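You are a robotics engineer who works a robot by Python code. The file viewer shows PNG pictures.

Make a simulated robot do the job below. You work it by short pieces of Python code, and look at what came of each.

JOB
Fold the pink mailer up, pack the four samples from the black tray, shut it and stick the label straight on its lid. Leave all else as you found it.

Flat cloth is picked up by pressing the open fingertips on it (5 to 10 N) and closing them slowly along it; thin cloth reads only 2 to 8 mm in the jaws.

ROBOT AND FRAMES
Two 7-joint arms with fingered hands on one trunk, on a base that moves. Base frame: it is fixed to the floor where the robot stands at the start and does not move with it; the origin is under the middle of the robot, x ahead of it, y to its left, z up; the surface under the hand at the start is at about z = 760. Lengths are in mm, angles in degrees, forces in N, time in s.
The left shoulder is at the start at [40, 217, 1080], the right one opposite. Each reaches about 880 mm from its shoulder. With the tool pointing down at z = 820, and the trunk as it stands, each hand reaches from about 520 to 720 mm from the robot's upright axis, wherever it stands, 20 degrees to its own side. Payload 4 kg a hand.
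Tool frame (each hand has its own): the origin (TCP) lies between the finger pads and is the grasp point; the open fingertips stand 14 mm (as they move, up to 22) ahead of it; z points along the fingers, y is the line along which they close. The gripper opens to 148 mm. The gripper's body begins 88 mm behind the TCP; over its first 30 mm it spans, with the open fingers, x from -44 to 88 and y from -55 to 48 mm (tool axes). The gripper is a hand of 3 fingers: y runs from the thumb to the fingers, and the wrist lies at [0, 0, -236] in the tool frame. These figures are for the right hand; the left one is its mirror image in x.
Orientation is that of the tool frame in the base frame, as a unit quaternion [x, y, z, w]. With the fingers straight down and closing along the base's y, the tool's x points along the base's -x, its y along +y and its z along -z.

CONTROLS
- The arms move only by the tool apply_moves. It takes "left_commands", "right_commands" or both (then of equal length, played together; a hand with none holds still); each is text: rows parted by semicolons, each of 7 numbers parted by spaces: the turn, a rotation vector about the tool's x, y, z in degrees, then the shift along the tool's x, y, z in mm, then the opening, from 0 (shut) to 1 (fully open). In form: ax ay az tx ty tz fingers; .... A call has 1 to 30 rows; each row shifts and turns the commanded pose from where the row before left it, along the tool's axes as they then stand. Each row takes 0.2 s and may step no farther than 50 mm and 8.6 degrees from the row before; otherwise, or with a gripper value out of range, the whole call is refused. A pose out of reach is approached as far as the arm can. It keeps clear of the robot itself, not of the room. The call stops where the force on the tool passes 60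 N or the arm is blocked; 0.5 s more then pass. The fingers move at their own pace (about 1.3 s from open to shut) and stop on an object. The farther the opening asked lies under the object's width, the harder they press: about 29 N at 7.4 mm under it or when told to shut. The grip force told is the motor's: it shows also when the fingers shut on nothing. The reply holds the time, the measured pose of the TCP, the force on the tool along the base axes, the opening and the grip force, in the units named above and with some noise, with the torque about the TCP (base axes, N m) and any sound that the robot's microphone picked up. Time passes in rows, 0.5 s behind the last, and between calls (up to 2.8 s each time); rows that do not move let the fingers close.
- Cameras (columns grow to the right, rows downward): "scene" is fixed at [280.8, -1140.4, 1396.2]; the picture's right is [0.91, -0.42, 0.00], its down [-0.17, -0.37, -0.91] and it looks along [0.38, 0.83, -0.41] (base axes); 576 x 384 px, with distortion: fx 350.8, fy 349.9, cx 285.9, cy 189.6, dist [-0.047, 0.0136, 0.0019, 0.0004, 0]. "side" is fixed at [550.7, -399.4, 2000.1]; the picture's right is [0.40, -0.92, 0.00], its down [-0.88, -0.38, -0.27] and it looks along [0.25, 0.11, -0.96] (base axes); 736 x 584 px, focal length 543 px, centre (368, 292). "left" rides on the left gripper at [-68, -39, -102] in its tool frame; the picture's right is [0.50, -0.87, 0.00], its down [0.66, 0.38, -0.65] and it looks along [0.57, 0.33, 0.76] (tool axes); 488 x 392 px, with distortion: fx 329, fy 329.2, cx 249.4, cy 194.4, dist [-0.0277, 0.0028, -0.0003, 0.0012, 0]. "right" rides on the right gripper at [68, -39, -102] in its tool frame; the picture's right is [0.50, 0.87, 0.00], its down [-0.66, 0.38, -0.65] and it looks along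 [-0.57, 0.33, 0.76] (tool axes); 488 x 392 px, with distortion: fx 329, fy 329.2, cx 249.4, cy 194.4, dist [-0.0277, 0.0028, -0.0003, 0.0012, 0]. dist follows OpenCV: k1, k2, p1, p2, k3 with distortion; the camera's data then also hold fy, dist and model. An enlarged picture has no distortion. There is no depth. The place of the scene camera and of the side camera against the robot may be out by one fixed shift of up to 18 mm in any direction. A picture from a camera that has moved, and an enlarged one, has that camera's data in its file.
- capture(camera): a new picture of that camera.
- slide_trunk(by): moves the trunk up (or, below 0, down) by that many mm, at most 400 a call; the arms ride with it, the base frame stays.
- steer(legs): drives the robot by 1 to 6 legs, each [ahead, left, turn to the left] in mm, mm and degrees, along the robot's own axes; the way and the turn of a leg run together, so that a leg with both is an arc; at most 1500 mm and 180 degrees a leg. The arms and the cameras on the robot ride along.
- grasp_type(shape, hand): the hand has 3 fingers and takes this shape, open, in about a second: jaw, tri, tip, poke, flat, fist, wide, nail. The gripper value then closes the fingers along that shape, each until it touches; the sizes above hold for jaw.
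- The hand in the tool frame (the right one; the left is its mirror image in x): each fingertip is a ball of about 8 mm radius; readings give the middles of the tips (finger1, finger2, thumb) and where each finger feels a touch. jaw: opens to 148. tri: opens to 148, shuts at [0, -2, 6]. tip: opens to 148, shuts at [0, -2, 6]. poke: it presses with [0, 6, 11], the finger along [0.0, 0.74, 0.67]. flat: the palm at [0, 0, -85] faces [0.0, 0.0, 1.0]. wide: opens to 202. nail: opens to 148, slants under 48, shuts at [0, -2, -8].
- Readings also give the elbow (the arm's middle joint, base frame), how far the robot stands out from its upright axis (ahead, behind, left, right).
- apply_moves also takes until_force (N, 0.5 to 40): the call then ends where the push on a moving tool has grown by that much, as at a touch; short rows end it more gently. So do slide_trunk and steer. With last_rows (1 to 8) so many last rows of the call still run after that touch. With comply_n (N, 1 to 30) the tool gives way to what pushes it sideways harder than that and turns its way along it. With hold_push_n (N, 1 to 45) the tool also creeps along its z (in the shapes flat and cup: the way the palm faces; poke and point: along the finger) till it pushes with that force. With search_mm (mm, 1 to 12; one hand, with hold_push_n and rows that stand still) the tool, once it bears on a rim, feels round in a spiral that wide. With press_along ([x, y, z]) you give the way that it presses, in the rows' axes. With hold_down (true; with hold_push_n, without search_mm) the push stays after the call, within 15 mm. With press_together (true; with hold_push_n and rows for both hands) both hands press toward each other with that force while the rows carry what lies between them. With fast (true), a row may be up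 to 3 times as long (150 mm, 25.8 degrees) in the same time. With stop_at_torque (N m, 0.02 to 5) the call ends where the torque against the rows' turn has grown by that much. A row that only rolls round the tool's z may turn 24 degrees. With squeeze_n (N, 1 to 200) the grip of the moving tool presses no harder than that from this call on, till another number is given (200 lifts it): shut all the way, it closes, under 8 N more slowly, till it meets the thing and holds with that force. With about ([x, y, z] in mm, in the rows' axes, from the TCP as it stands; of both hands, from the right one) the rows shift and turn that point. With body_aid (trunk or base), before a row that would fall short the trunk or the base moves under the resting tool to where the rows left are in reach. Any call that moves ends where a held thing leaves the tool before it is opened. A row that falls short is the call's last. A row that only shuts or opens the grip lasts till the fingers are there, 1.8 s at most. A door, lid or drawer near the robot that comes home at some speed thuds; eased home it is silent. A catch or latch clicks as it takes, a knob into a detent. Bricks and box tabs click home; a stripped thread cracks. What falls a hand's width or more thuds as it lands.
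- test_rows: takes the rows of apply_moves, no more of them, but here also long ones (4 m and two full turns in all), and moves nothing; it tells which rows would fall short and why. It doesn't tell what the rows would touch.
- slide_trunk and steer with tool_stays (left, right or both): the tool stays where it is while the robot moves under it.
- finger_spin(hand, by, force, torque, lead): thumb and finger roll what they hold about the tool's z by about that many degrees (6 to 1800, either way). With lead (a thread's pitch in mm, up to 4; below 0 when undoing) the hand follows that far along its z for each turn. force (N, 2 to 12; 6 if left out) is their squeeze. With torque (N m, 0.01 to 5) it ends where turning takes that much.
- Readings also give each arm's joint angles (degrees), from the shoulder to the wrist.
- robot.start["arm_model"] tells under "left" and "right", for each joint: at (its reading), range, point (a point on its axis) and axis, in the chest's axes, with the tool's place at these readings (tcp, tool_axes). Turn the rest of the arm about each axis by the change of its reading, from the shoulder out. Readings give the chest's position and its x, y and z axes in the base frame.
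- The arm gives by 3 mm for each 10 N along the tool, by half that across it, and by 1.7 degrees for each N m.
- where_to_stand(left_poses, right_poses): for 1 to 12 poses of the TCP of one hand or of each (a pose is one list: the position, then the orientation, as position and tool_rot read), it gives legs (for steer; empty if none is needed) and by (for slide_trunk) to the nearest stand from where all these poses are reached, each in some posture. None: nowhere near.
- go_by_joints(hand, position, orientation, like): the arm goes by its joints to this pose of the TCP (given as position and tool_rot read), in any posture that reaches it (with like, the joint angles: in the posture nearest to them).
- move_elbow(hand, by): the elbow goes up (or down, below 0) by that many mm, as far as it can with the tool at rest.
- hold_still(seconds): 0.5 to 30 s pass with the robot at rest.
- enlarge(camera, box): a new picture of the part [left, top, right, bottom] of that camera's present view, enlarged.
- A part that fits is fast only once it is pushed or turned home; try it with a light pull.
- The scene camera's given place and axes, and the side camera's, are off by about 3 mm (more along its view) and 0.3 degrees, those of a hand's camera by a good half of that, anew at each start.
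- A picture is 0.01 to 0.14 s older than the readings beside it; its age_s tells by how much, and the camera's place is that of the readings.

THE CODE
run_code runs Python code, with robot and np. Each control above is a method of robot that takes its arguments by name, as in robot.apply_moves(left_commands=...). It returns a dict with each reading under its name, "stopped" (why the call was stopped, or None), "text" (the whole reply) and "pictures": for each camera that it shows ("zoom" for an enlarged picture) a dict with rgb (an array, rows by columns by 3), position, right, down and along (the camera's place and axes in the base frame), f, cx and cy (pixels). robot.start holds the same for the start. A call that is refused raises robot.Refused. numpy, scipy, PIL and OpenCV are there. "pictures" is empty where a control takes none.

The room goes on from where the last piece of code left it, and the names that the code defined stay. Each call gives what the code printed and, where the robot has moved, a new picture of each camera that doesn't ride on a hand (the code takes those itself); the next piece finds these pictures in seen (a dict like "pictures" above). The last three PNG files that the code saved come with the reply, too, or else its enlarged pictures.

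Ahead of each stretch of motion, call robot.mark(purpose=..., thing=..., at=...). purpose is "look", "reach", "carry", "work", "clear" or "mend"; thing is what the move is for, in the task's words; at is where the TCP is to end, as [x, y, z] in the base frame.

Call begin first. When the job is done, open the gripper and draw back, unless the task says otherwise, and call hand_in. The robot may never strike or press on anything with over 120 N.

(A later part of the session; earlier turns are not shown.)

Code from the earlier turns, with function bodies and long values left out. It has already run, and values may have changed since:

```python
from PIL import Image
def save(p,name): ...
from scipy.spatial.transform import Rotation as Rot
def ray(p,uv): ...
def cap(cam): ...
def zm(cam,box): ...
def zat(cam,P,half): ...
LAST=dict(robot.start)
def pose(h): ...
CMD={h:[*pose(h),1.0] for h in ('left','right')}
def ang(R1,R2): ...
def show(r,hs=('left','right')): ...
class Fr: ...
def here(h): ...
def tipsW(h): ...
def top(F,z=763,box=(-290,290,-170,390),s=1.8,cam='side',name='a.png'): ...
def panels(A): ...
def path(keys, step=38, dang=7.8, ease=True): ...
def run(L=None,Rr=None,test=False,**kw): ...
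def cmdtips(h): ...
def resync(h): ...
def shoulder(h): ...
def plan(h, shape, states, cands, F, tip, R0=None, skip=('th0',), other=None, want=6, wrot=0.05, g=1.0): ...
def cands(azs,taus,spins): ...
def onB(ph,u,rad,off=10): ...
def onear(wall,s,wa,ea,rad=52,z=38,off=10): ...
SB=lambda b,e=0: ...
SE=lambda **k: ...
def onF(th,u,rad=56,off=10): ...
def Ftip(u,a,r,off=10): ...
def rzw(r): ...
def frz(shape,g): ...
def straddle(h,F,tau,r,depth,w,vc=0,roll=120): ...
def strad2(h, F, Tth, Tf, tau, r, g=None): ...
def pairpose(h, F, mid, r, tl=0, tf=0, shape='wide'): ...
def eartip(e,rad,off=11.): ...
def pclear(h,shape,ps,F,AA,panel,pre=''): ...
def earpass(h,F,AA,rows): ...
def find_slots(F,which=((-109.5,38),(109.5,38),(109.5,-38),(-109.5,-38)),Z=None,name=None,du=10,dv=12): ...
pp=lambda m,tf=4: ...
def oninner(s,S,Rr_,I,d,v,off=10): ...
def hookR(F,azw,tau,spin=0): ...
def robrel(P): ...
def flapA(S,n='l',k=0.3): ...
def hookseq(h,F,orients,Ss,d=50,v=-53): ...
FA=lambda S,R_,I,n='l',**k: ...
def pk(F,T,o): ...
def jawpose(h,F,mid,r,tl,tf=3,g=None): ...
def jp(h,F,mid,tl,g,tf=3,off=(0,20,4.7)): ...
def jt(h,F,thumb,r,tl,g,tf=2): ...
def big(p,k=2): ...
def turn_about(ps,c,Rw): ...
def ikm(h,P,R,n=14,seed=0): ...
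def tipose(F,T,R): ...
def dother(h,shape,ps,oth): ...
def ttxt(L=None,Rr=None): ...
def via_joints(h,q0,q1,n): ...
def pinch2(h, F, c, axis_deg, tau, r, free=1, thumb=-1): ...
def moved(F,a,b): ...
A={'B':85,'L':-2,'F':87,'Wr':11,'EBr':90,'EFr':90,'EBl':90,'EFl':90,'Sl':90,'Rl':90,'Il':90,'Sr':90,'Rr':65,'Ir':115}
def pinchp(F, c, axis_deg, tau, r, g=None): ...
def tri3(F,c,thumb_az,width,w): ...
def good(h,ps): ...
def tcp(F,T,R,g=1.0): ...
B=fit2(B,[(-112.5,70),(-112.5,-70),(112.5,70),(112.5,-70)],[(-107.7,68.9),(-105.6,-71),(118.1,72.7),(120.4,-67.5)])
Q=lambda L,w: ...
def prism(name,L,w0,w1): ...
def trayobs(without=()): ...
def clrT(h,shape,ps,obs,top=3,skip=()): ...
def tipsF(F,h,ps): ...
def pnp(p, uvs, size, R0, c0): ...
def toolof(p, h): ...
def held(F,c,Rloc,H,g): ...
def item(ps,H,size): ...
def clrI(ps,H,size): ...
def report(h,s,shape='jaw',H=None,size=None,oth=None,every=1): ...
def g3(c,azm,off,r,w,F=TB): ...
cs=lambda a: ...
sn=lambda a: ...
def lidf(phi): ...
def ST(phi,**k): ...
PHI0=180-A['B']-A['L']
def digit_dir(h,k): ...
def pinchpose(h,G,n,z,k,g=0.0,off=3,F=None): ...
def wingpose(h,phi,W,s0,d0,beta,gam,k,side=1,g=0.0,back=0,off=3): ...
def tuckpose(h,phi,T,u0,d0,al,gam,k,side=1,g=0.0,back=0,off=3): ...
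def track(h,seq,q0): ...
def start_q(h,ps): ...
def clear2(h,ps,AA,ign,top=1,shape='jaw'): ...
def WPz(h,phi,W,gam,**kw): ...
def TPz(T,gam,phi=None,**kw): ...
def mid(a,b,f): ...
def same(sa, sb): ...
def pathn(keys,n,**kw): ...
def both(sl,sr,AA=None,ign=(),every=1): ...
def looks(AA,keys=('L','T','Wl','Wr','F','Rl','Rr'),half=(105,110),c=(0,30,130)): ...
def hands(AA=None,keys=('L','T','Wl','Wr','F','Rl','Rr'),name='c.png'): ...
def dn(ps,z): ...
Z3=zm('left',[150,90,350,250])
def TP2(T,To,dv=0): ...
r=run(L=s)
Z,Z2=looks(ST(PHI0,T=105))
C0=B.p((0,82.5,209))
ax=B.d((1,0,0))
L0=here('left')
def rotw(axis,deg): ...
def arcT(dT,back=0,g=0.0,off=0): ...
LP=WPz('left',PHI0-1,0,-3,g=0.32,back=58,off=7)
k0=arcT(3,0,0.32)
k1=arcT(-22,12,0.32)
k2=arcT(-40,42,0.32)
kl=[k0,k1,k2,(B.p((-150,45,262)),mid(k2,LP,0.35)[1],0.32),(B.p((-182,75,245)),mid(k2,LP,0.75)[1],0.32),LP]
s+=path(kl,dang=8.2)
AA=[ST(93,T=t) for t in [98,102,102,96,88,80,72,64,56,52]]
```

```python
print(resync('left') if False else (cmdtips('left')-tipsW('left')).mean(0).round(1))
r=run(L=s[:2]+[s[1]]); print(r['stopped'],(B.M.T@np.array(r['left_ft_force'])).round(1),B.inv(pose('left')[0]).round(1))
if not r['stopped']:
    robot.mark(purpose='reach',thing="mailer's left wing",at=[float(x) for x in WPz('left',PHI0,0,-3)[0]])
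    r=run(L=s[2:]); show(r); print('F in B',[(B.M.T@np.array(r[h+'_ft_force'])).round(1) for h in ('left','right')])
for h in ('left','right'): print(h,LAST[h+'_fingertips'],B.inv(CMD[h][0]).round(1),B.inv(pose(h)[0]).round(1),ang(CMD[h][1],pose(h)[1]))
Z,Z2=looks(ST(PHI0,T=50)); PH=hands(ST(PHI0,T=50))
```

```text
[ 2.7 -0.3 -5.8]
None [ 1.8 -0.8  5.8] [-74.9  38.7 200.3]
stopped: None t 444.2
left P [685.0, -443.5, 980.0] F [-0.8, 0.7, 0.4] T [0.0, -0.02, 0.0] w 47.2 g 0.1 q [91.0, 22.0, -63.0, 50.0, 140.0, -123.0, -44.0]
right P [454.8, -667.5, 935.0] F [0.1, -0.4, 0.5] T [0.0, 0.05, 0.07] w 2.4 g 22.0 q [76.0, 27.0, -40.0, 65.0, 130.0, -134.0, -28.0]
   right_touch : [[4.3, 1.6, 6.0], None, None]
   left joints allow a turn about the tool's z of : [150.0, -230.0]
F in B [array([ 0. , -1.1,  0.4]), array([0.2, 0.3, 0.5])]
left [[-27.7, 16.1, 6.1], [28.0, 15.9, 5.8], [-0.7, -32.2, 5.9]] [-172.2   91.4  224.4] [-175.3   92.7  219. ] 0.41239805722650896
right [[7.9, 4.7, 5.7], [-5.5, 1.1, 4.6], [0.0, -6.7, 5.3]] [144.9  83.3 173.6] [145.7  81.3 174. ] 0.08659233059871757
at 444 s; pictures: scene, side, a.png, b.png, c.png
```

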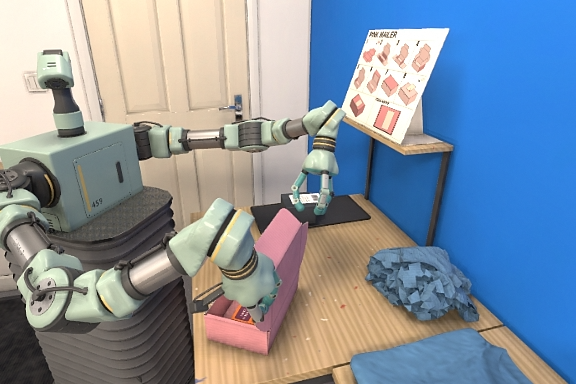

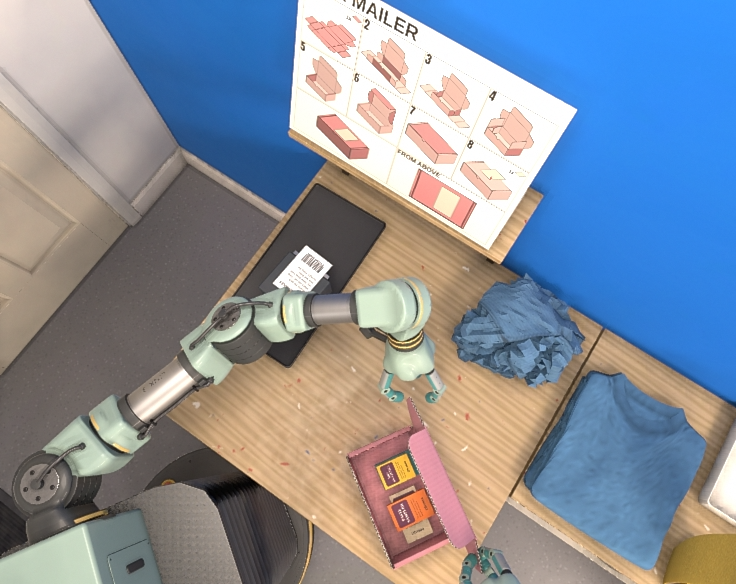

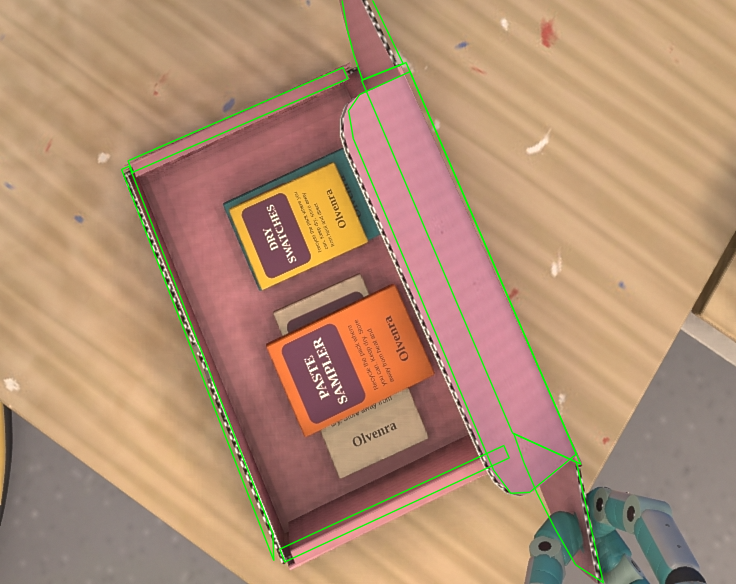

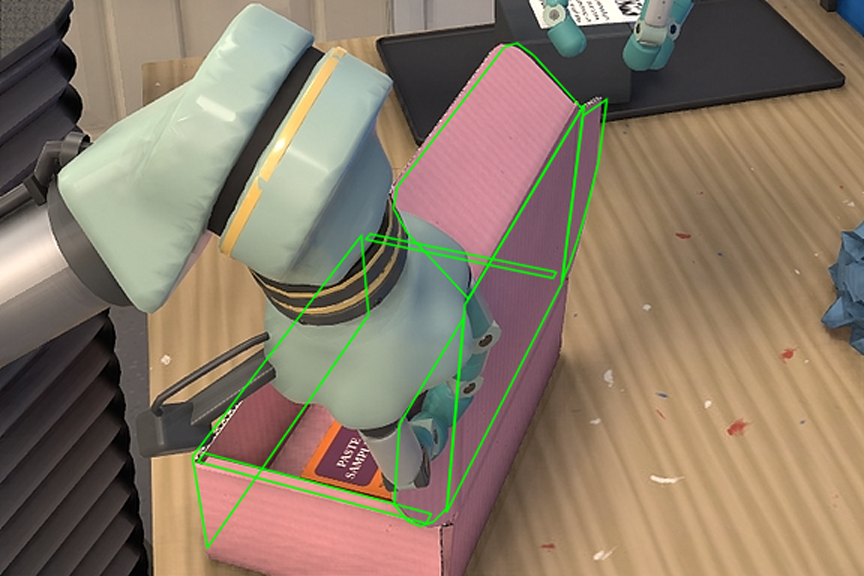

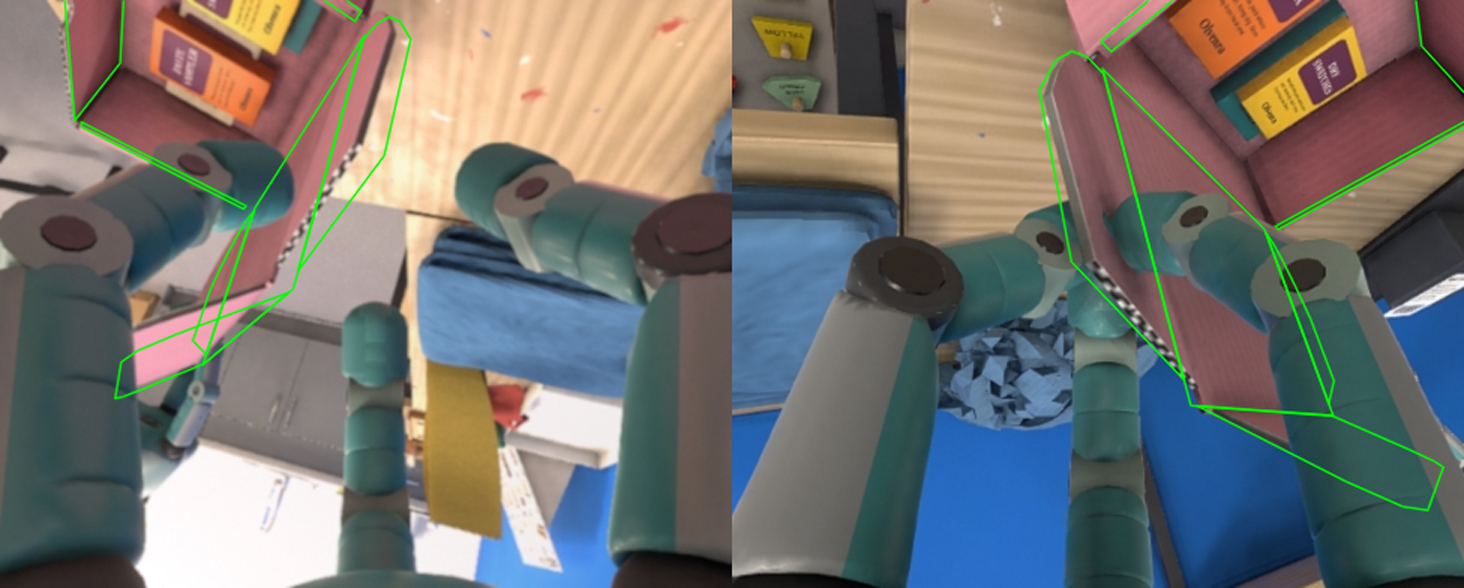

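```python
print(resync('left'),B.inv(CMD['left'][0]).round(1),(cmdtips('right')-tipsW('right')).mean(0).round(1))
Z=top(B,z=761+70,box=(-150,150,-100,110),s=3.2,name='a.png')
Z=top(B,z=761+182,box=(-200,200,20,130),s=2.4,name='b.png')
pl=cap('left'); Image.fromarray(big(pl)).save('c.png')
```

```text
[-0.  -1.7 -0. ] [-174.1   93.9  219. ] [ 0.6  0.5 -0.1]
at 444 s; pictures: scene, side, a.png, b.png, c.png
```

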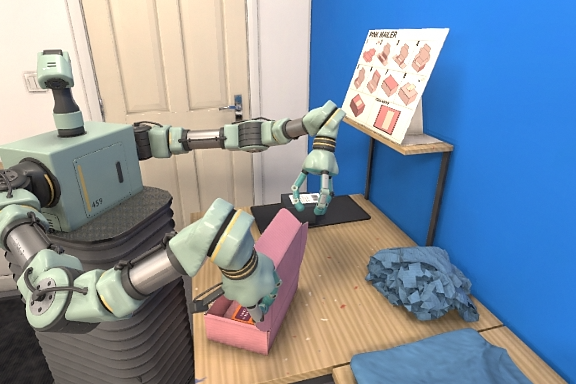

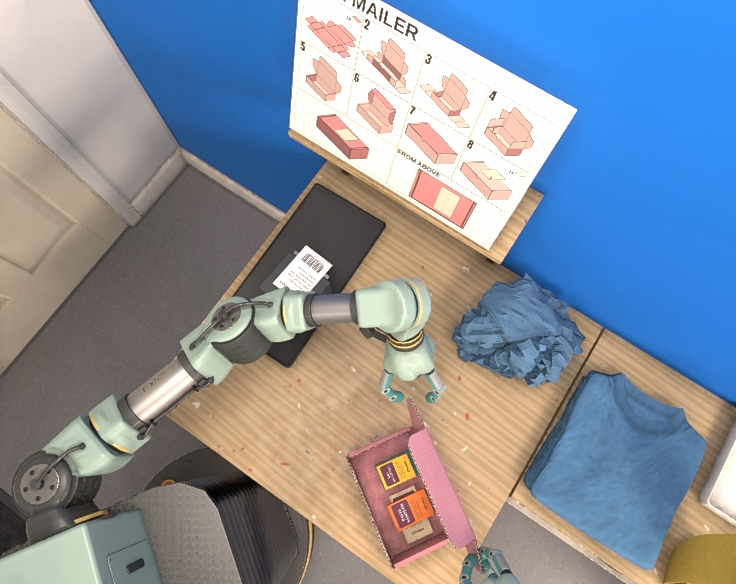

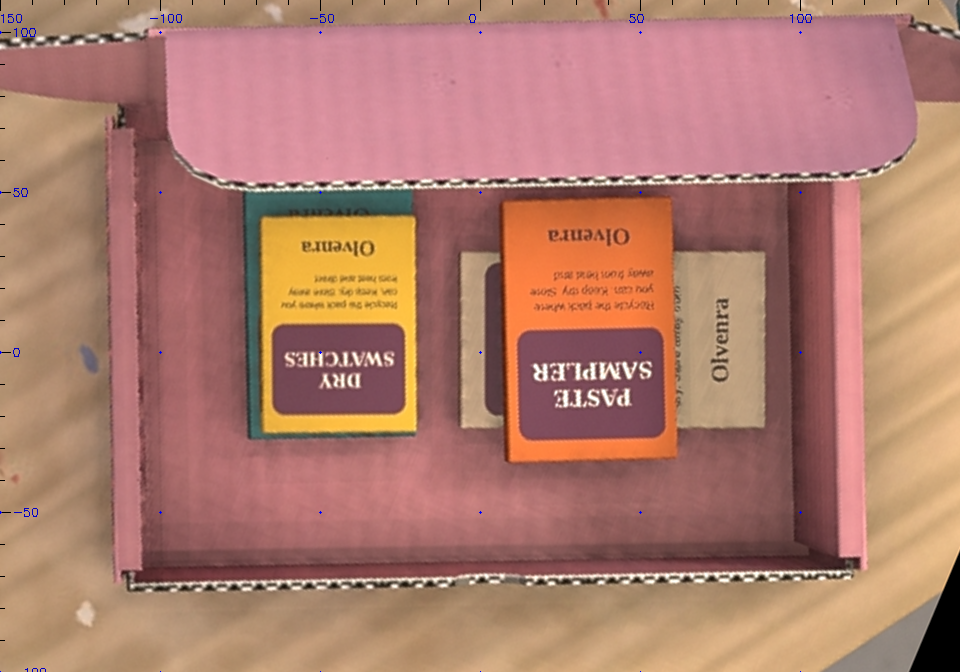

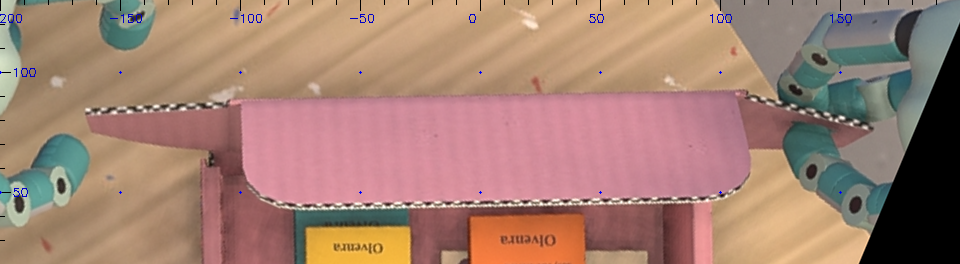

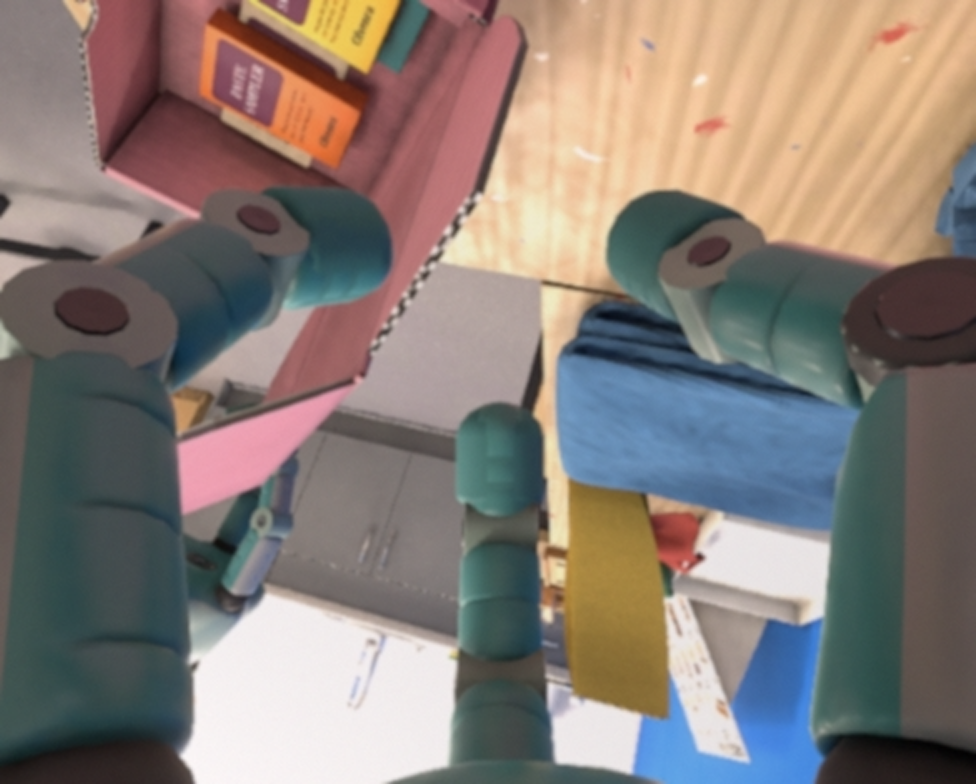

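```python
B=Fr(B.p((2.0,2.6,0)),B.a+0.95); PHI0=92.6; A.update(L=180-A['B']-PHI0,Wl=-2.4,Wr=9.8,T=50)
o,d=ray(pl,np.array([477,197])/2-0.25); o=B.inv(o); d=B.M.T@d; Pc=panels(A)['Wl'][5]; tt=(Pc-o)@d/(d@d); miss=o+tt*d-Pc; print('wing corner',Pc.round(1),'ray misses by',miss.round(1),B.inv(toolof(pl,'left')[0]).round(1),B.inv(CMD['left'][0]).round(1))
print(B.inv(WPz('right',PHI0,9.8,-3)[0]).round(1),B.inv(CMD['right'][0]).round(1),ang(WPz('right',PHI0,9.8,-3)[1],CMD['right'][1]))
```

```text
wing corner [-164.9   83.9  181.1] ray misses by [ 1.3 -3.8  0.6] [-174.1   93.1  221.2] [-174.5   94.2  219. ]
[144.8  76.9 173.9] [144.2  78.3 173.6] 2.9310718894058967
at 444 s; pictures: none, as the robot has not moved
```

```python
def sh(ps,d): return (ps[0]+B.d(d),ps[1],ps[2])
dL=(0.5,-2,0)
sl=[sh(WPz('left',PHI0,-2.4,-3,g=0.32,back=b,off=7),dL) for b in (30,10,0)]+[sh(WPz('left',PHI0,-2.4,-3,g=0.12,off=4),dL)]+[sh(WPz('left',PHI0,-2.4,-3,g=0,off=2.5),dL)]*6
r=run(L=sl,squeeze_n=22); show(r); print('F in B',[(B.M.T@np.array(r[h+'_ft_force'])).round(1) for h in ('left','right')])
for h in ('left','right'): print(h,LAST[h+'_fingertips'],[B.inv(x).round(1) for x in tipsW(h)],B.inv(CMD[h][0]).round(1),B.inv(pose(h)[0]).round(1))
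Z,Z2=looks(A); PH=hands(A)
```

```text
stopped: None t 446.8
left P [656.2, -460.2, 933.4] F [-0.6, -0.8, 0.2] T [0.0, 0.04, -0.01] w 2.0 g 21.9 q [84.0, 23.0, -61.0, 60.0, 133.0, -114.0, -45.0]
right P [455.0, -667.3, 935.3] F [1.0, 0.4, -0.4] T [-0.02, 0.01, -0.01] w 2.4 g 21.8 q [76.0, 27.0, -40.0, 65.0, 130.0, -134.0, -28.0]
   left_mean force : [-0.22, -0.23, 0.06]
   left_touch : [[-3.6, 1.5, 5.8], None, None]
   right_mean force : [0.04, 0.11, 0.07]
   right_touch : [[3.7, 2.1, 5.9], None, None]
   left joints allow a turn about the tool's z of : [150.0, -240.0]
F in B [array([1. , 0.1, 0.2]), array([-1. ,  0.5, -0.4])]
left [[-9.2, 5.3, 5.2], [4.4, 2.2, 4.9], [-0.2, -7.0, 3.8]] [array([-141.7,   72.6,  167.8]), array([-138. ,   85.9,  170. ]), array([-147.5,   86.6,  166.1])] [-144.2   82.9  173.5] [-144.    83.3  172.4]
right [[7.7, 5.2, 5.7], [-5.5, 1.1, 4.6], [0.0, -6.7, 5.3]] [array([139.9,  67.6, 169.9]), array([140.1,  81.3, 171.7]), array([147.9,  78.9, 166.8])] [144.2  78.3 173.6] [144.7  76.4 174.3]
at 447 s; pictures: scene, side, a.png, b.png, c.png
```

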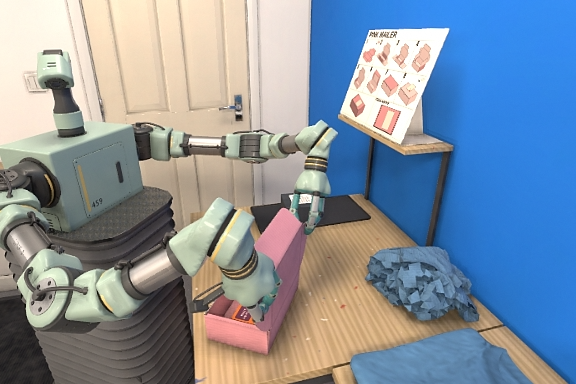

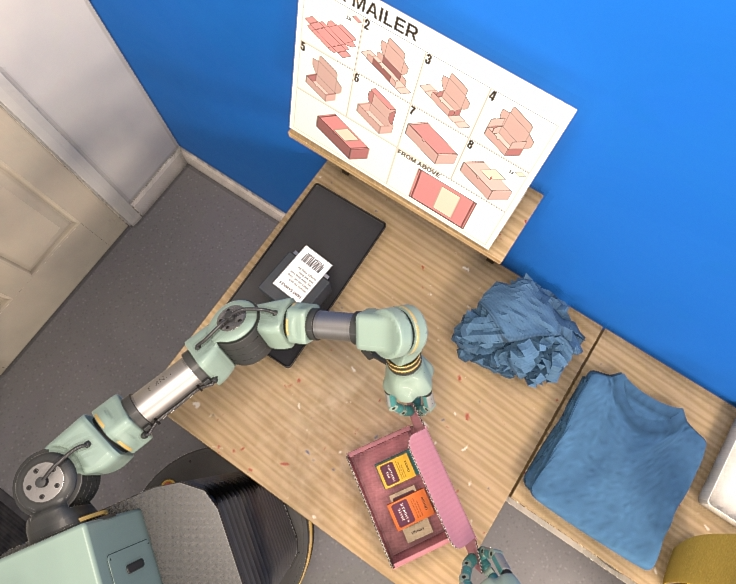

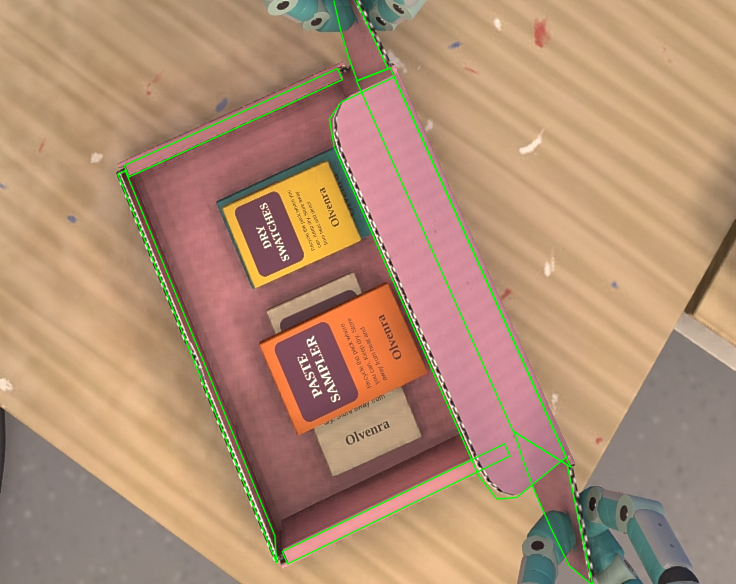

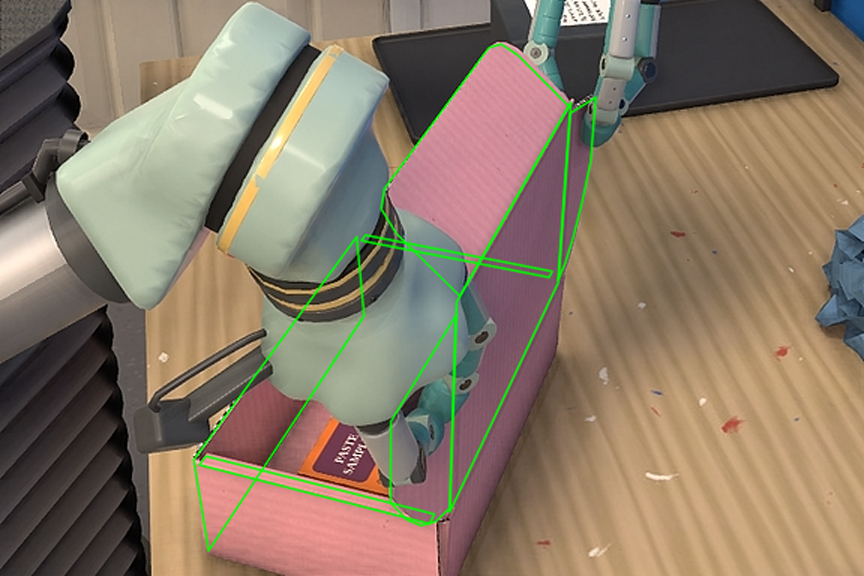

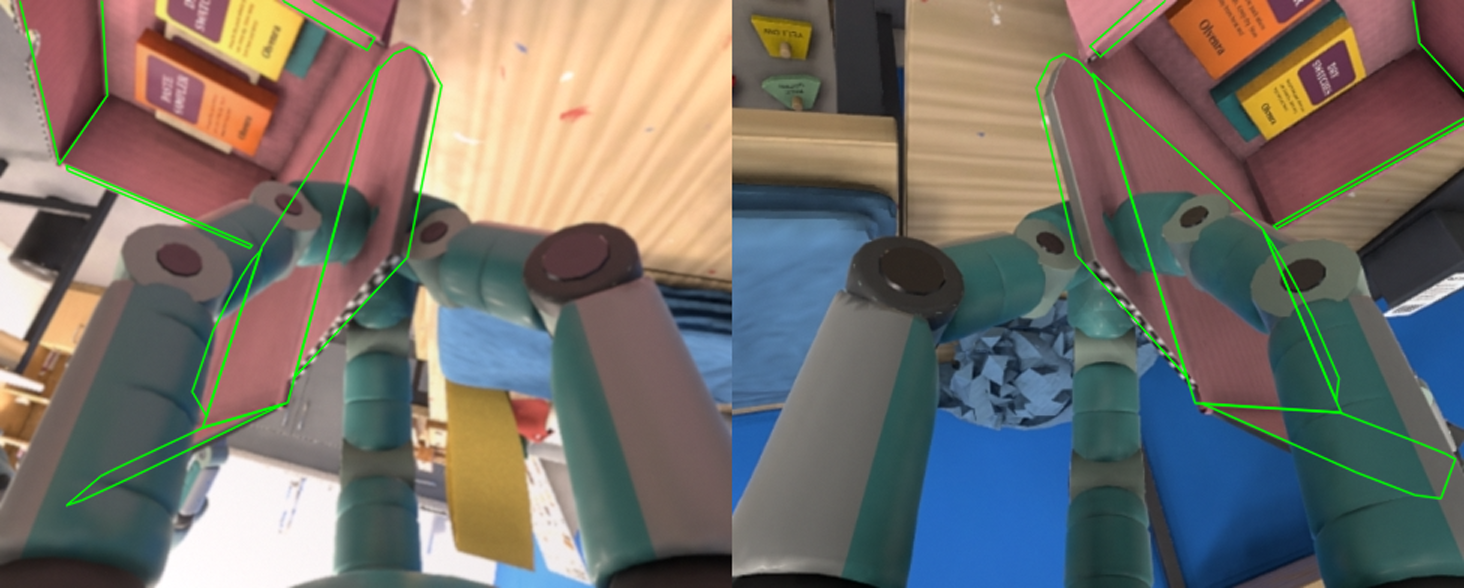

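```python
def WQ(h,phi,W,lead,gam,d=(0,0,0),g=0.0,back=0,off=2.5):
    a=WPz(h,phi,W,gam,off=off); b=WPz(h,phi,W+lead,gam,off=off); Gt=off*digit_dir(h,1)+np.array([0,0,6.]); G=a[0]+a[1]@Gt
    return (G-b[1]@Gt-back*b[1][:,2]+B.d(d),b[1],g)
fs=np.linspace(0,1,10)[1:]
sl=[WQ('left',PHI0,-2.4+57.4*f**1.15,8*min(1,3*f),-3,(0.5,-2+1*f,-1*min(1,3*f))) for f in fs]
sr=[WQ('right',PHI0,9.8+45.2*f**1.25,-2+10*min(1,3*f),-3,(-0.5,1*(1-f),-1*min(1,3*f))) for f in fs]
t=ttxt(L=sl,Rr=sr); print(t,max(ang(a[1],b[1]) for a,b in zip([here('left')]+sl,sl)))
if t=='OK' and max(ang(a[1],b[1]) for a,b in zip([here('left')]+sl,sl))<8.6:
    robot.mark(purpose='work',thing="mailer's side wings",at=[float(x) for x in WQ('left',PHI0,98,0,12)[0]])
    r=run(L=sl,Rr=sr); show(r); print('F in B',[(B.M.T@np.array(r[h+'_ft_force'])).round(1) for h in ('left','right')])
    for h in ('left','right'): print(h,LAST[h+'_fingertips'],B.inv(CMD[h][0]).round(1),B.inv(pose(h)[0]).round(1))
    X=ST(PHI0,Wl=55,Wr=55); Z,Z2=looks(X); PH=hands(X)
```

```text
OK 8.713786487383206
at 447 s; pictures: scene, side
```

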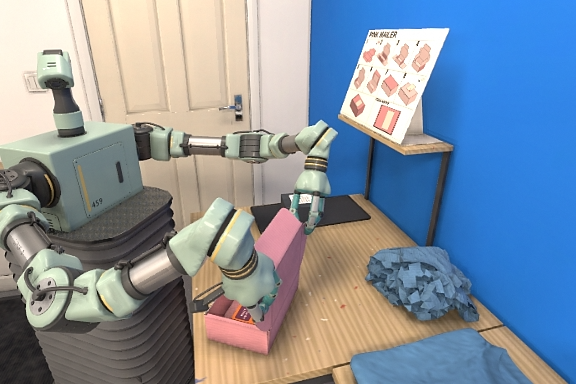

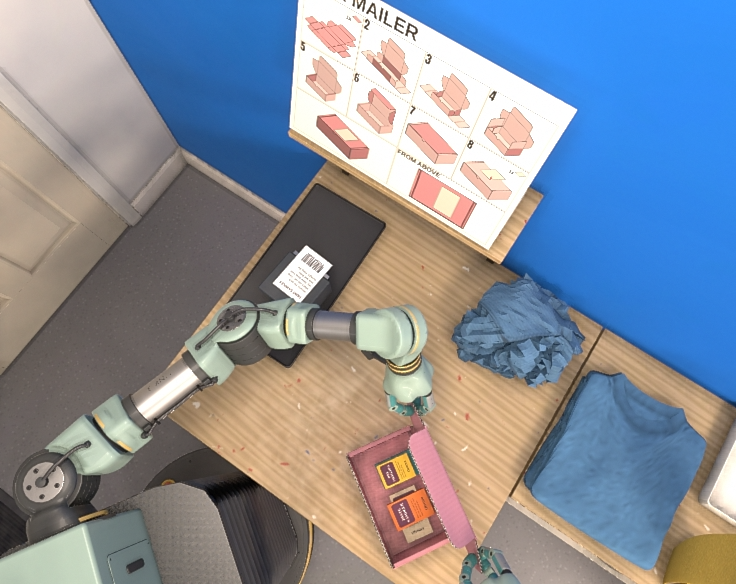

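```python
fs=np.linspace(0,1,12)[1:]
sl=[WQ('left',PHI0,-2.4+57.4*f**1.15,8*min(1,3*f),-3,(0.5,-2+1*f,-1*min(1,3*f))) for f in fs]
sr=[WQ('right',PHI0,9.8+45.2*f**1.25,-2+10*min(1,3*f),-3,(-0.5,1*(1-f),-1*min(1,3*f))) for f in fs]
t=ttxt(L=sl,Rr=sr); print(t)
if t=='OK':
    robot.mark(purpose='work',thing="mailer's side wings",at=[float(x) for x in WQ('left',PHI0,98,0,12)[0]])
    r=run(L=sl,Rr=sr); show(r); print('F in B',[(B.M.T@np.array(r[h+'_ft_force'])).round(1) for h in ('left','right')])
    for h in ('left','right'): print(h,LAST[h+'_fingertips'],B.inv(CMD[h][0]).round(1),B.inv(pose(h)[0]).round(1))
    X=ST(PHI0,Wl=55,Wr=55); Z,Z2=looks(X); PH=hands(X)
```

```text
OK
stopped: None t 449.8
left P [620.8, -448.2, 935.4] F [0.2, 0.9, 0.3] T [-0.01, 0.08, -0.14] w 1.9 g 21.7 q [92.0, 30.0, -80.0, 99.0, 105.0, -100.0, 44.0]
right P [443.2, -635.4, 937.0] F [-0.9, -1.3, -0.3] T [-0.01, -0.03, 0.06] w 2.4 g 22.0 q [75.0, 35.0, -53.0, 102.0, 108.0, -121.0, 40.0]
   left_touch : [[-4.8, 1.6, 6.6], None, [-1.5, -4.5, 3.9]]
   right_touch : [[3.9, 2.2, 5.2], None, [1.7, -4.2, 4.0]]
   left joints allow a turn about the tool's z of : [220.0, -130.0]
   right joints allow a turn about the tool's z of : [140.0, -230.0]
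F in B [array([-0.8, -0.5,  0.3]), array([ 1.6,  0.2, -0.3])]
left [[-8.9, 4.1, 6.1], [4.4, 2.2, 4.9], [0.2, -7.5, 5.0]] [-129.    48.2  174.1] [-128.7   49.1  174.4]
right [[9.0, 4.3, 6.2], [-5.5, 1.1, 4.6], [0.0, -6.7, 5.3]] [129.   49.2 174.1] [129.3  46.  176. ]
at 450 s; pictures: scene, side, a.png, b.png, c.png
```

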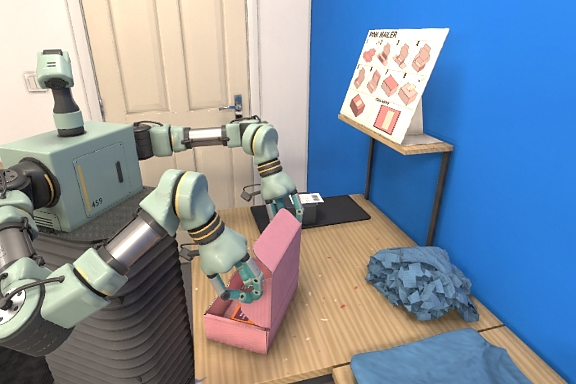

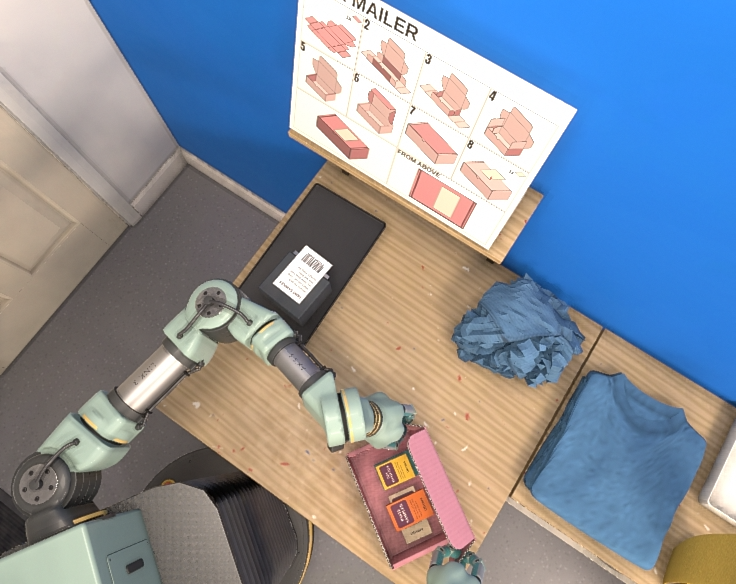

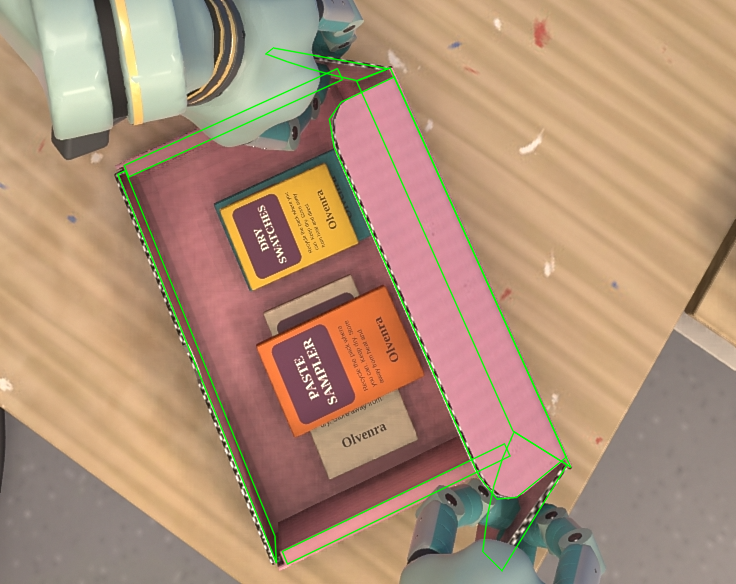

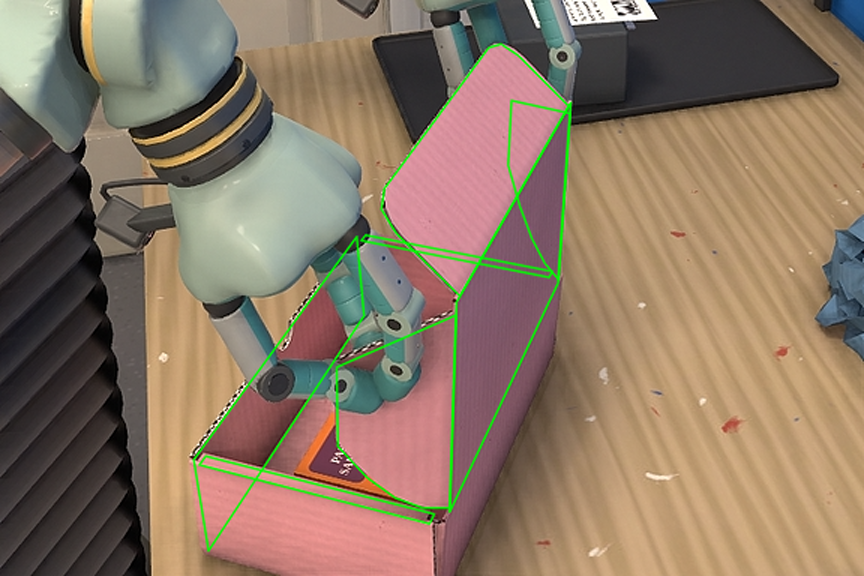

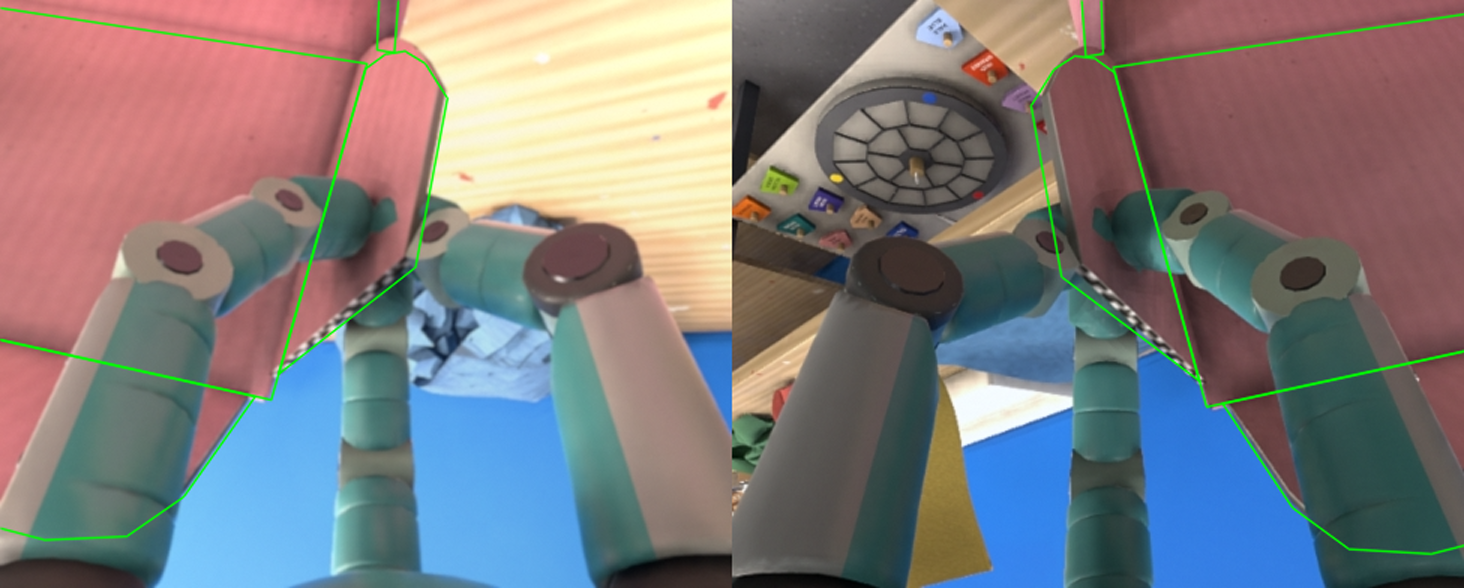

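```python
st=[(PHI0,62,8,-1),(PHI0,69,8,2),(PHI0-0.5,76,8,5),(PHI0-1.5,83,7,8),(PHI0-3,89,6,11),(PHI0-6,94,5,13),(PHI0-10,97,4,15),(77,98,4,15),(72,98,4,15)]
st2=[(66,98,4,15),(60,98,4,15),(55,97,4,15),(50,96,4,15),(46,95,4,15),(43,94,4,15)]
def mk(st,dl=(0.5,-1,-1),dr=(-0.5,0,-1)):
    return [WQ('left',*x,dl) for x in st],[WQ('right',*x,dr) for x in st],[ST(x[0],Wl=x[1],Wr=x[1]) for x in st]
sl,sr,AA=mk(st+st2); both(sl,sr,AA,ign=('Wl','Wr')); print(ttxt(L=sl,Rr=sr)); print([round(ang(a[1],b[1]),1) for a,b in zip([here('left')]+sl,sl)])
```

```text
0 [-125.   46.  174.] [  93   29  -81   99  105 -101   53] 0 [(21.7, 'f20.5', 'L')] | [125.  47. 174.] [  76   35  -55  101  108 -121   48] 0 [(21.0, 'f20.5', 'L')] 163.5
1 [-121.   43.  174.] [  94   28  -82  100  105 -100   60] 0 [(21.9, 'f20.5', 'L')] | [121.  44. 174.] [  77   35  -56  102  108 -121   55] 0 [(21.1, 'f20.5', 'L')] 152.7
2 [-117.   41.  174.] [  94   28  -83  101  104 -100   68] 0 [(20.6, 'f12.7', 'T')] | [117.  42. 174.] [  77   35  -58  103  107 -120   62] 0 [(19.6, 'f12.7', 'T')] 142.5
3 [-112.   38.  173.] [ 94  28 -84 103 102 -99  75] 0 [(18.3, 'f12.7', 'T')] | [112.  39. 173.] [  77   35  -58  106  105 -119   68] 0 [(17.4, 'f12.7', 'T')] 133.6
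4 [-109.   35.  172.] [ 94  29 -84 106  99 -98  81] 0 [(16.9, 'f12.7', 'T')] | [109.  36. 172.] [  76   36  -58  109  102 -117   73] 0 [(16.0, 'f12.7', 'T')] 119.4
5 [-105.   29.  169.] [ 93  29 -85 110  94 -98  88] 0 [(15.9, 'f12.7', 'T')] | [105.  30. 169.] [  74   36  -57  113   97 -116   78] 0 [(14.9, 'f12.7', 'T')] 104.6
6 [-103.   22.  166.] [ 92  30 -86 116  87 -97  94] 0 [(15.5, 'f12.3', 'T')] | [103.  23. 166.] [  71   38  -56  119   91 -114   80] 0 [(14.7, 'f12.7', 'T')] 100.6
7 [-103.   13.  160.] [  91   30  -88  122   79 -100  102] 0 [(15.1, 'f12.3', 'T')] | [103.  14. 160.] [  67   39  -56  125   83 -113   84] 0 [(14.4, 'f12.7', 'T')] 95.3
8 [-103.    5.  155.] [  89   31  -90  126   72 -103  107] 0 [(15.0, 'f12.3', 'T')] | [103.   6. 155.] [  63   40  -56  130   75 -112   84] 0 [(14.4, 'f12.7', 'T')] 95.3
9 [-103.   -3.  147.] [  86   30  -92  131   64 -108  113] 0 [(15.0, 'f12.3', 'T')] | [103.  -2. 147.] [  58   41  -57  134   64 -111   84] 0 [(14.5, 'f12.7', 'T')] 95.3
10 [-103.  -11.  138.] [  82   30  -95  134   56 -114  117] 0 [(14.9, 'f12.3', 'T')] | [103. -10. 138.] [  52   41  -58  138   52 -107   82] 0 [(14.6, 'f12.7', 'T')] 95.3
11 [-103.  -17.  130.] [  79   30  -98  135   47 -116  118] 0 [(15.2, 'f12.3', 'T')] | [103. -16. 130.] [  48   43  -59  139   40 -102   80] 0 [(15.1, 'f12.3', 'T')] 100.6
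12 [-104.  -22.  122.] [  76   30 -102  136   39 -118  119] 0 [(15.5, 'f12.3', 'T')] | [104. -21. 122.] [ 44  44 -61 140  28 -96  78] 0 [(15.4, 'f12.3', 'T')] 106.0
13 [-105.  -25.  115.] [  74   30 -105  136   31 -119  119] 0 [(10.2, 'th2.0', 'Rl')] | [105. -24. 115.] [ 41  45 -64 139  18 -91  76] 0 [(10.2, 'th2.0', 'Rr')] 111.4
14 [-106.  -28.  110.] [  73   30 -108  135   25 -119  119] 0 [(5.4, 'th2.0', 'Sl')] | [106. -27. 110.] [ 39  46 -65 139  10 -87  76] 0 [(5.4, 'th2.0', 'Rr')] 116.8
OK
[np.float64(6.3), np.float64(6.2), np.float64(6.2), np.float64(5.4), np.float64(4.7), np.float64(4.8), np.float64(4.8), np.float64(5.7), np.float64(5.0), np.float64(6.0), np.float64(6.0), np.float64(5.1), np.float64(5.1), np.float64(4.1), np.float64(3.2)]
at 450 s; pictures: scene, side
```

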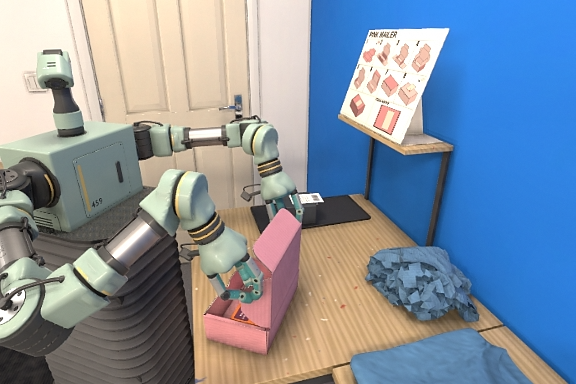

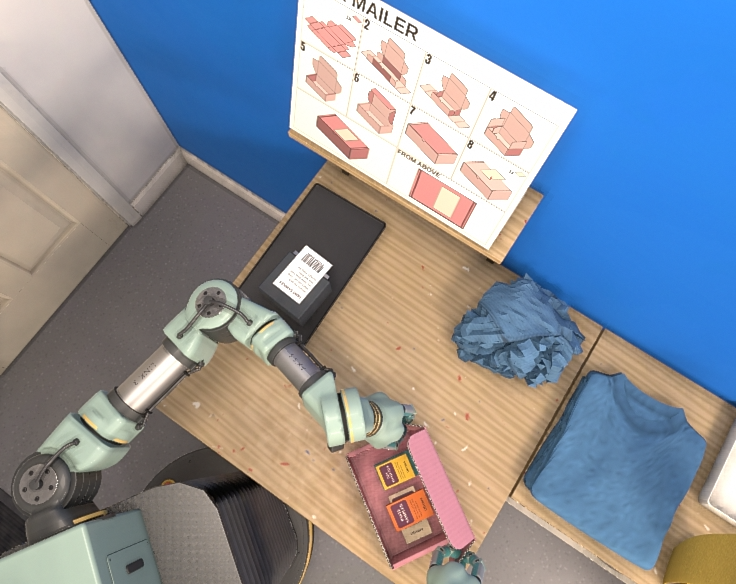

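```python
n1=len(st)
r=run(L=sl[:n1],Rr=sr[:n1]); show(r); print('F in B',[(B.M.T@np.array(r[h+'_ft_force'])).round(1) for h in ('left','right')])
for h in ('left','right'): print(h,LAST[h+'_fingertips'],B.inv(CMD[h][0]).round(1),B.inv(pose(h)[0]).round(1),B.inv(np.array(LAST[h+'_elbow'])).round())
X=AA[n1-1]; Z,Z2=looks(X); PH=hands(X)
```

```text
stopped: None t 452.2
left P [572.5, -436.9, 918.4] F [3.3, 3.2, 1.9] T [0.11, -0.05, 0.13] w 1.5 g 21.9 q [88.0, 31.0, -90.0, 126.0, 72.0, -104.0, 107.0]
right P [429.8, -588.7, 917.8] F [-3.2, -1.8, 3.0] T [-0.04, 0.1, -0.11] w 2.3 g 22.1 q [63.0, 39.0, -56.0, 130.0, 75.0, -114.0, 85.0]
   left_touch : [[-5.1, 1.8, 5.1], None, None]
   right_touch : [[5.1, 2.2, 5.0], None, None]
   left joints allow a turn about the tool's z of : [310.0, -70.0]
   right joints allow a turn about the tool's z of : [90.0, -270.0]
F in B [array([-4.6,  0.2,  1.9]), array([ 3.5, -1.1,  3. ])]
left [[-8.9, 4.1, 6.1], [4.4, 2.2, 4.9], [0.0, -7.5, 3.9]] [-102.7    5.5  154.5] [-104.2    6.   157.4] [-424. -172.  313.]
right [[8.7, 3.5, 6.6], [-5.5, 1.1, 4.6], [-0.3, -7.0, 4.1]] [102.7   6.5 154.5] [104.1   4.5 156.8] [ 388. -235.  197.]
at 452 s; pictures: scene, side, a.png, b.png, c.png
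```

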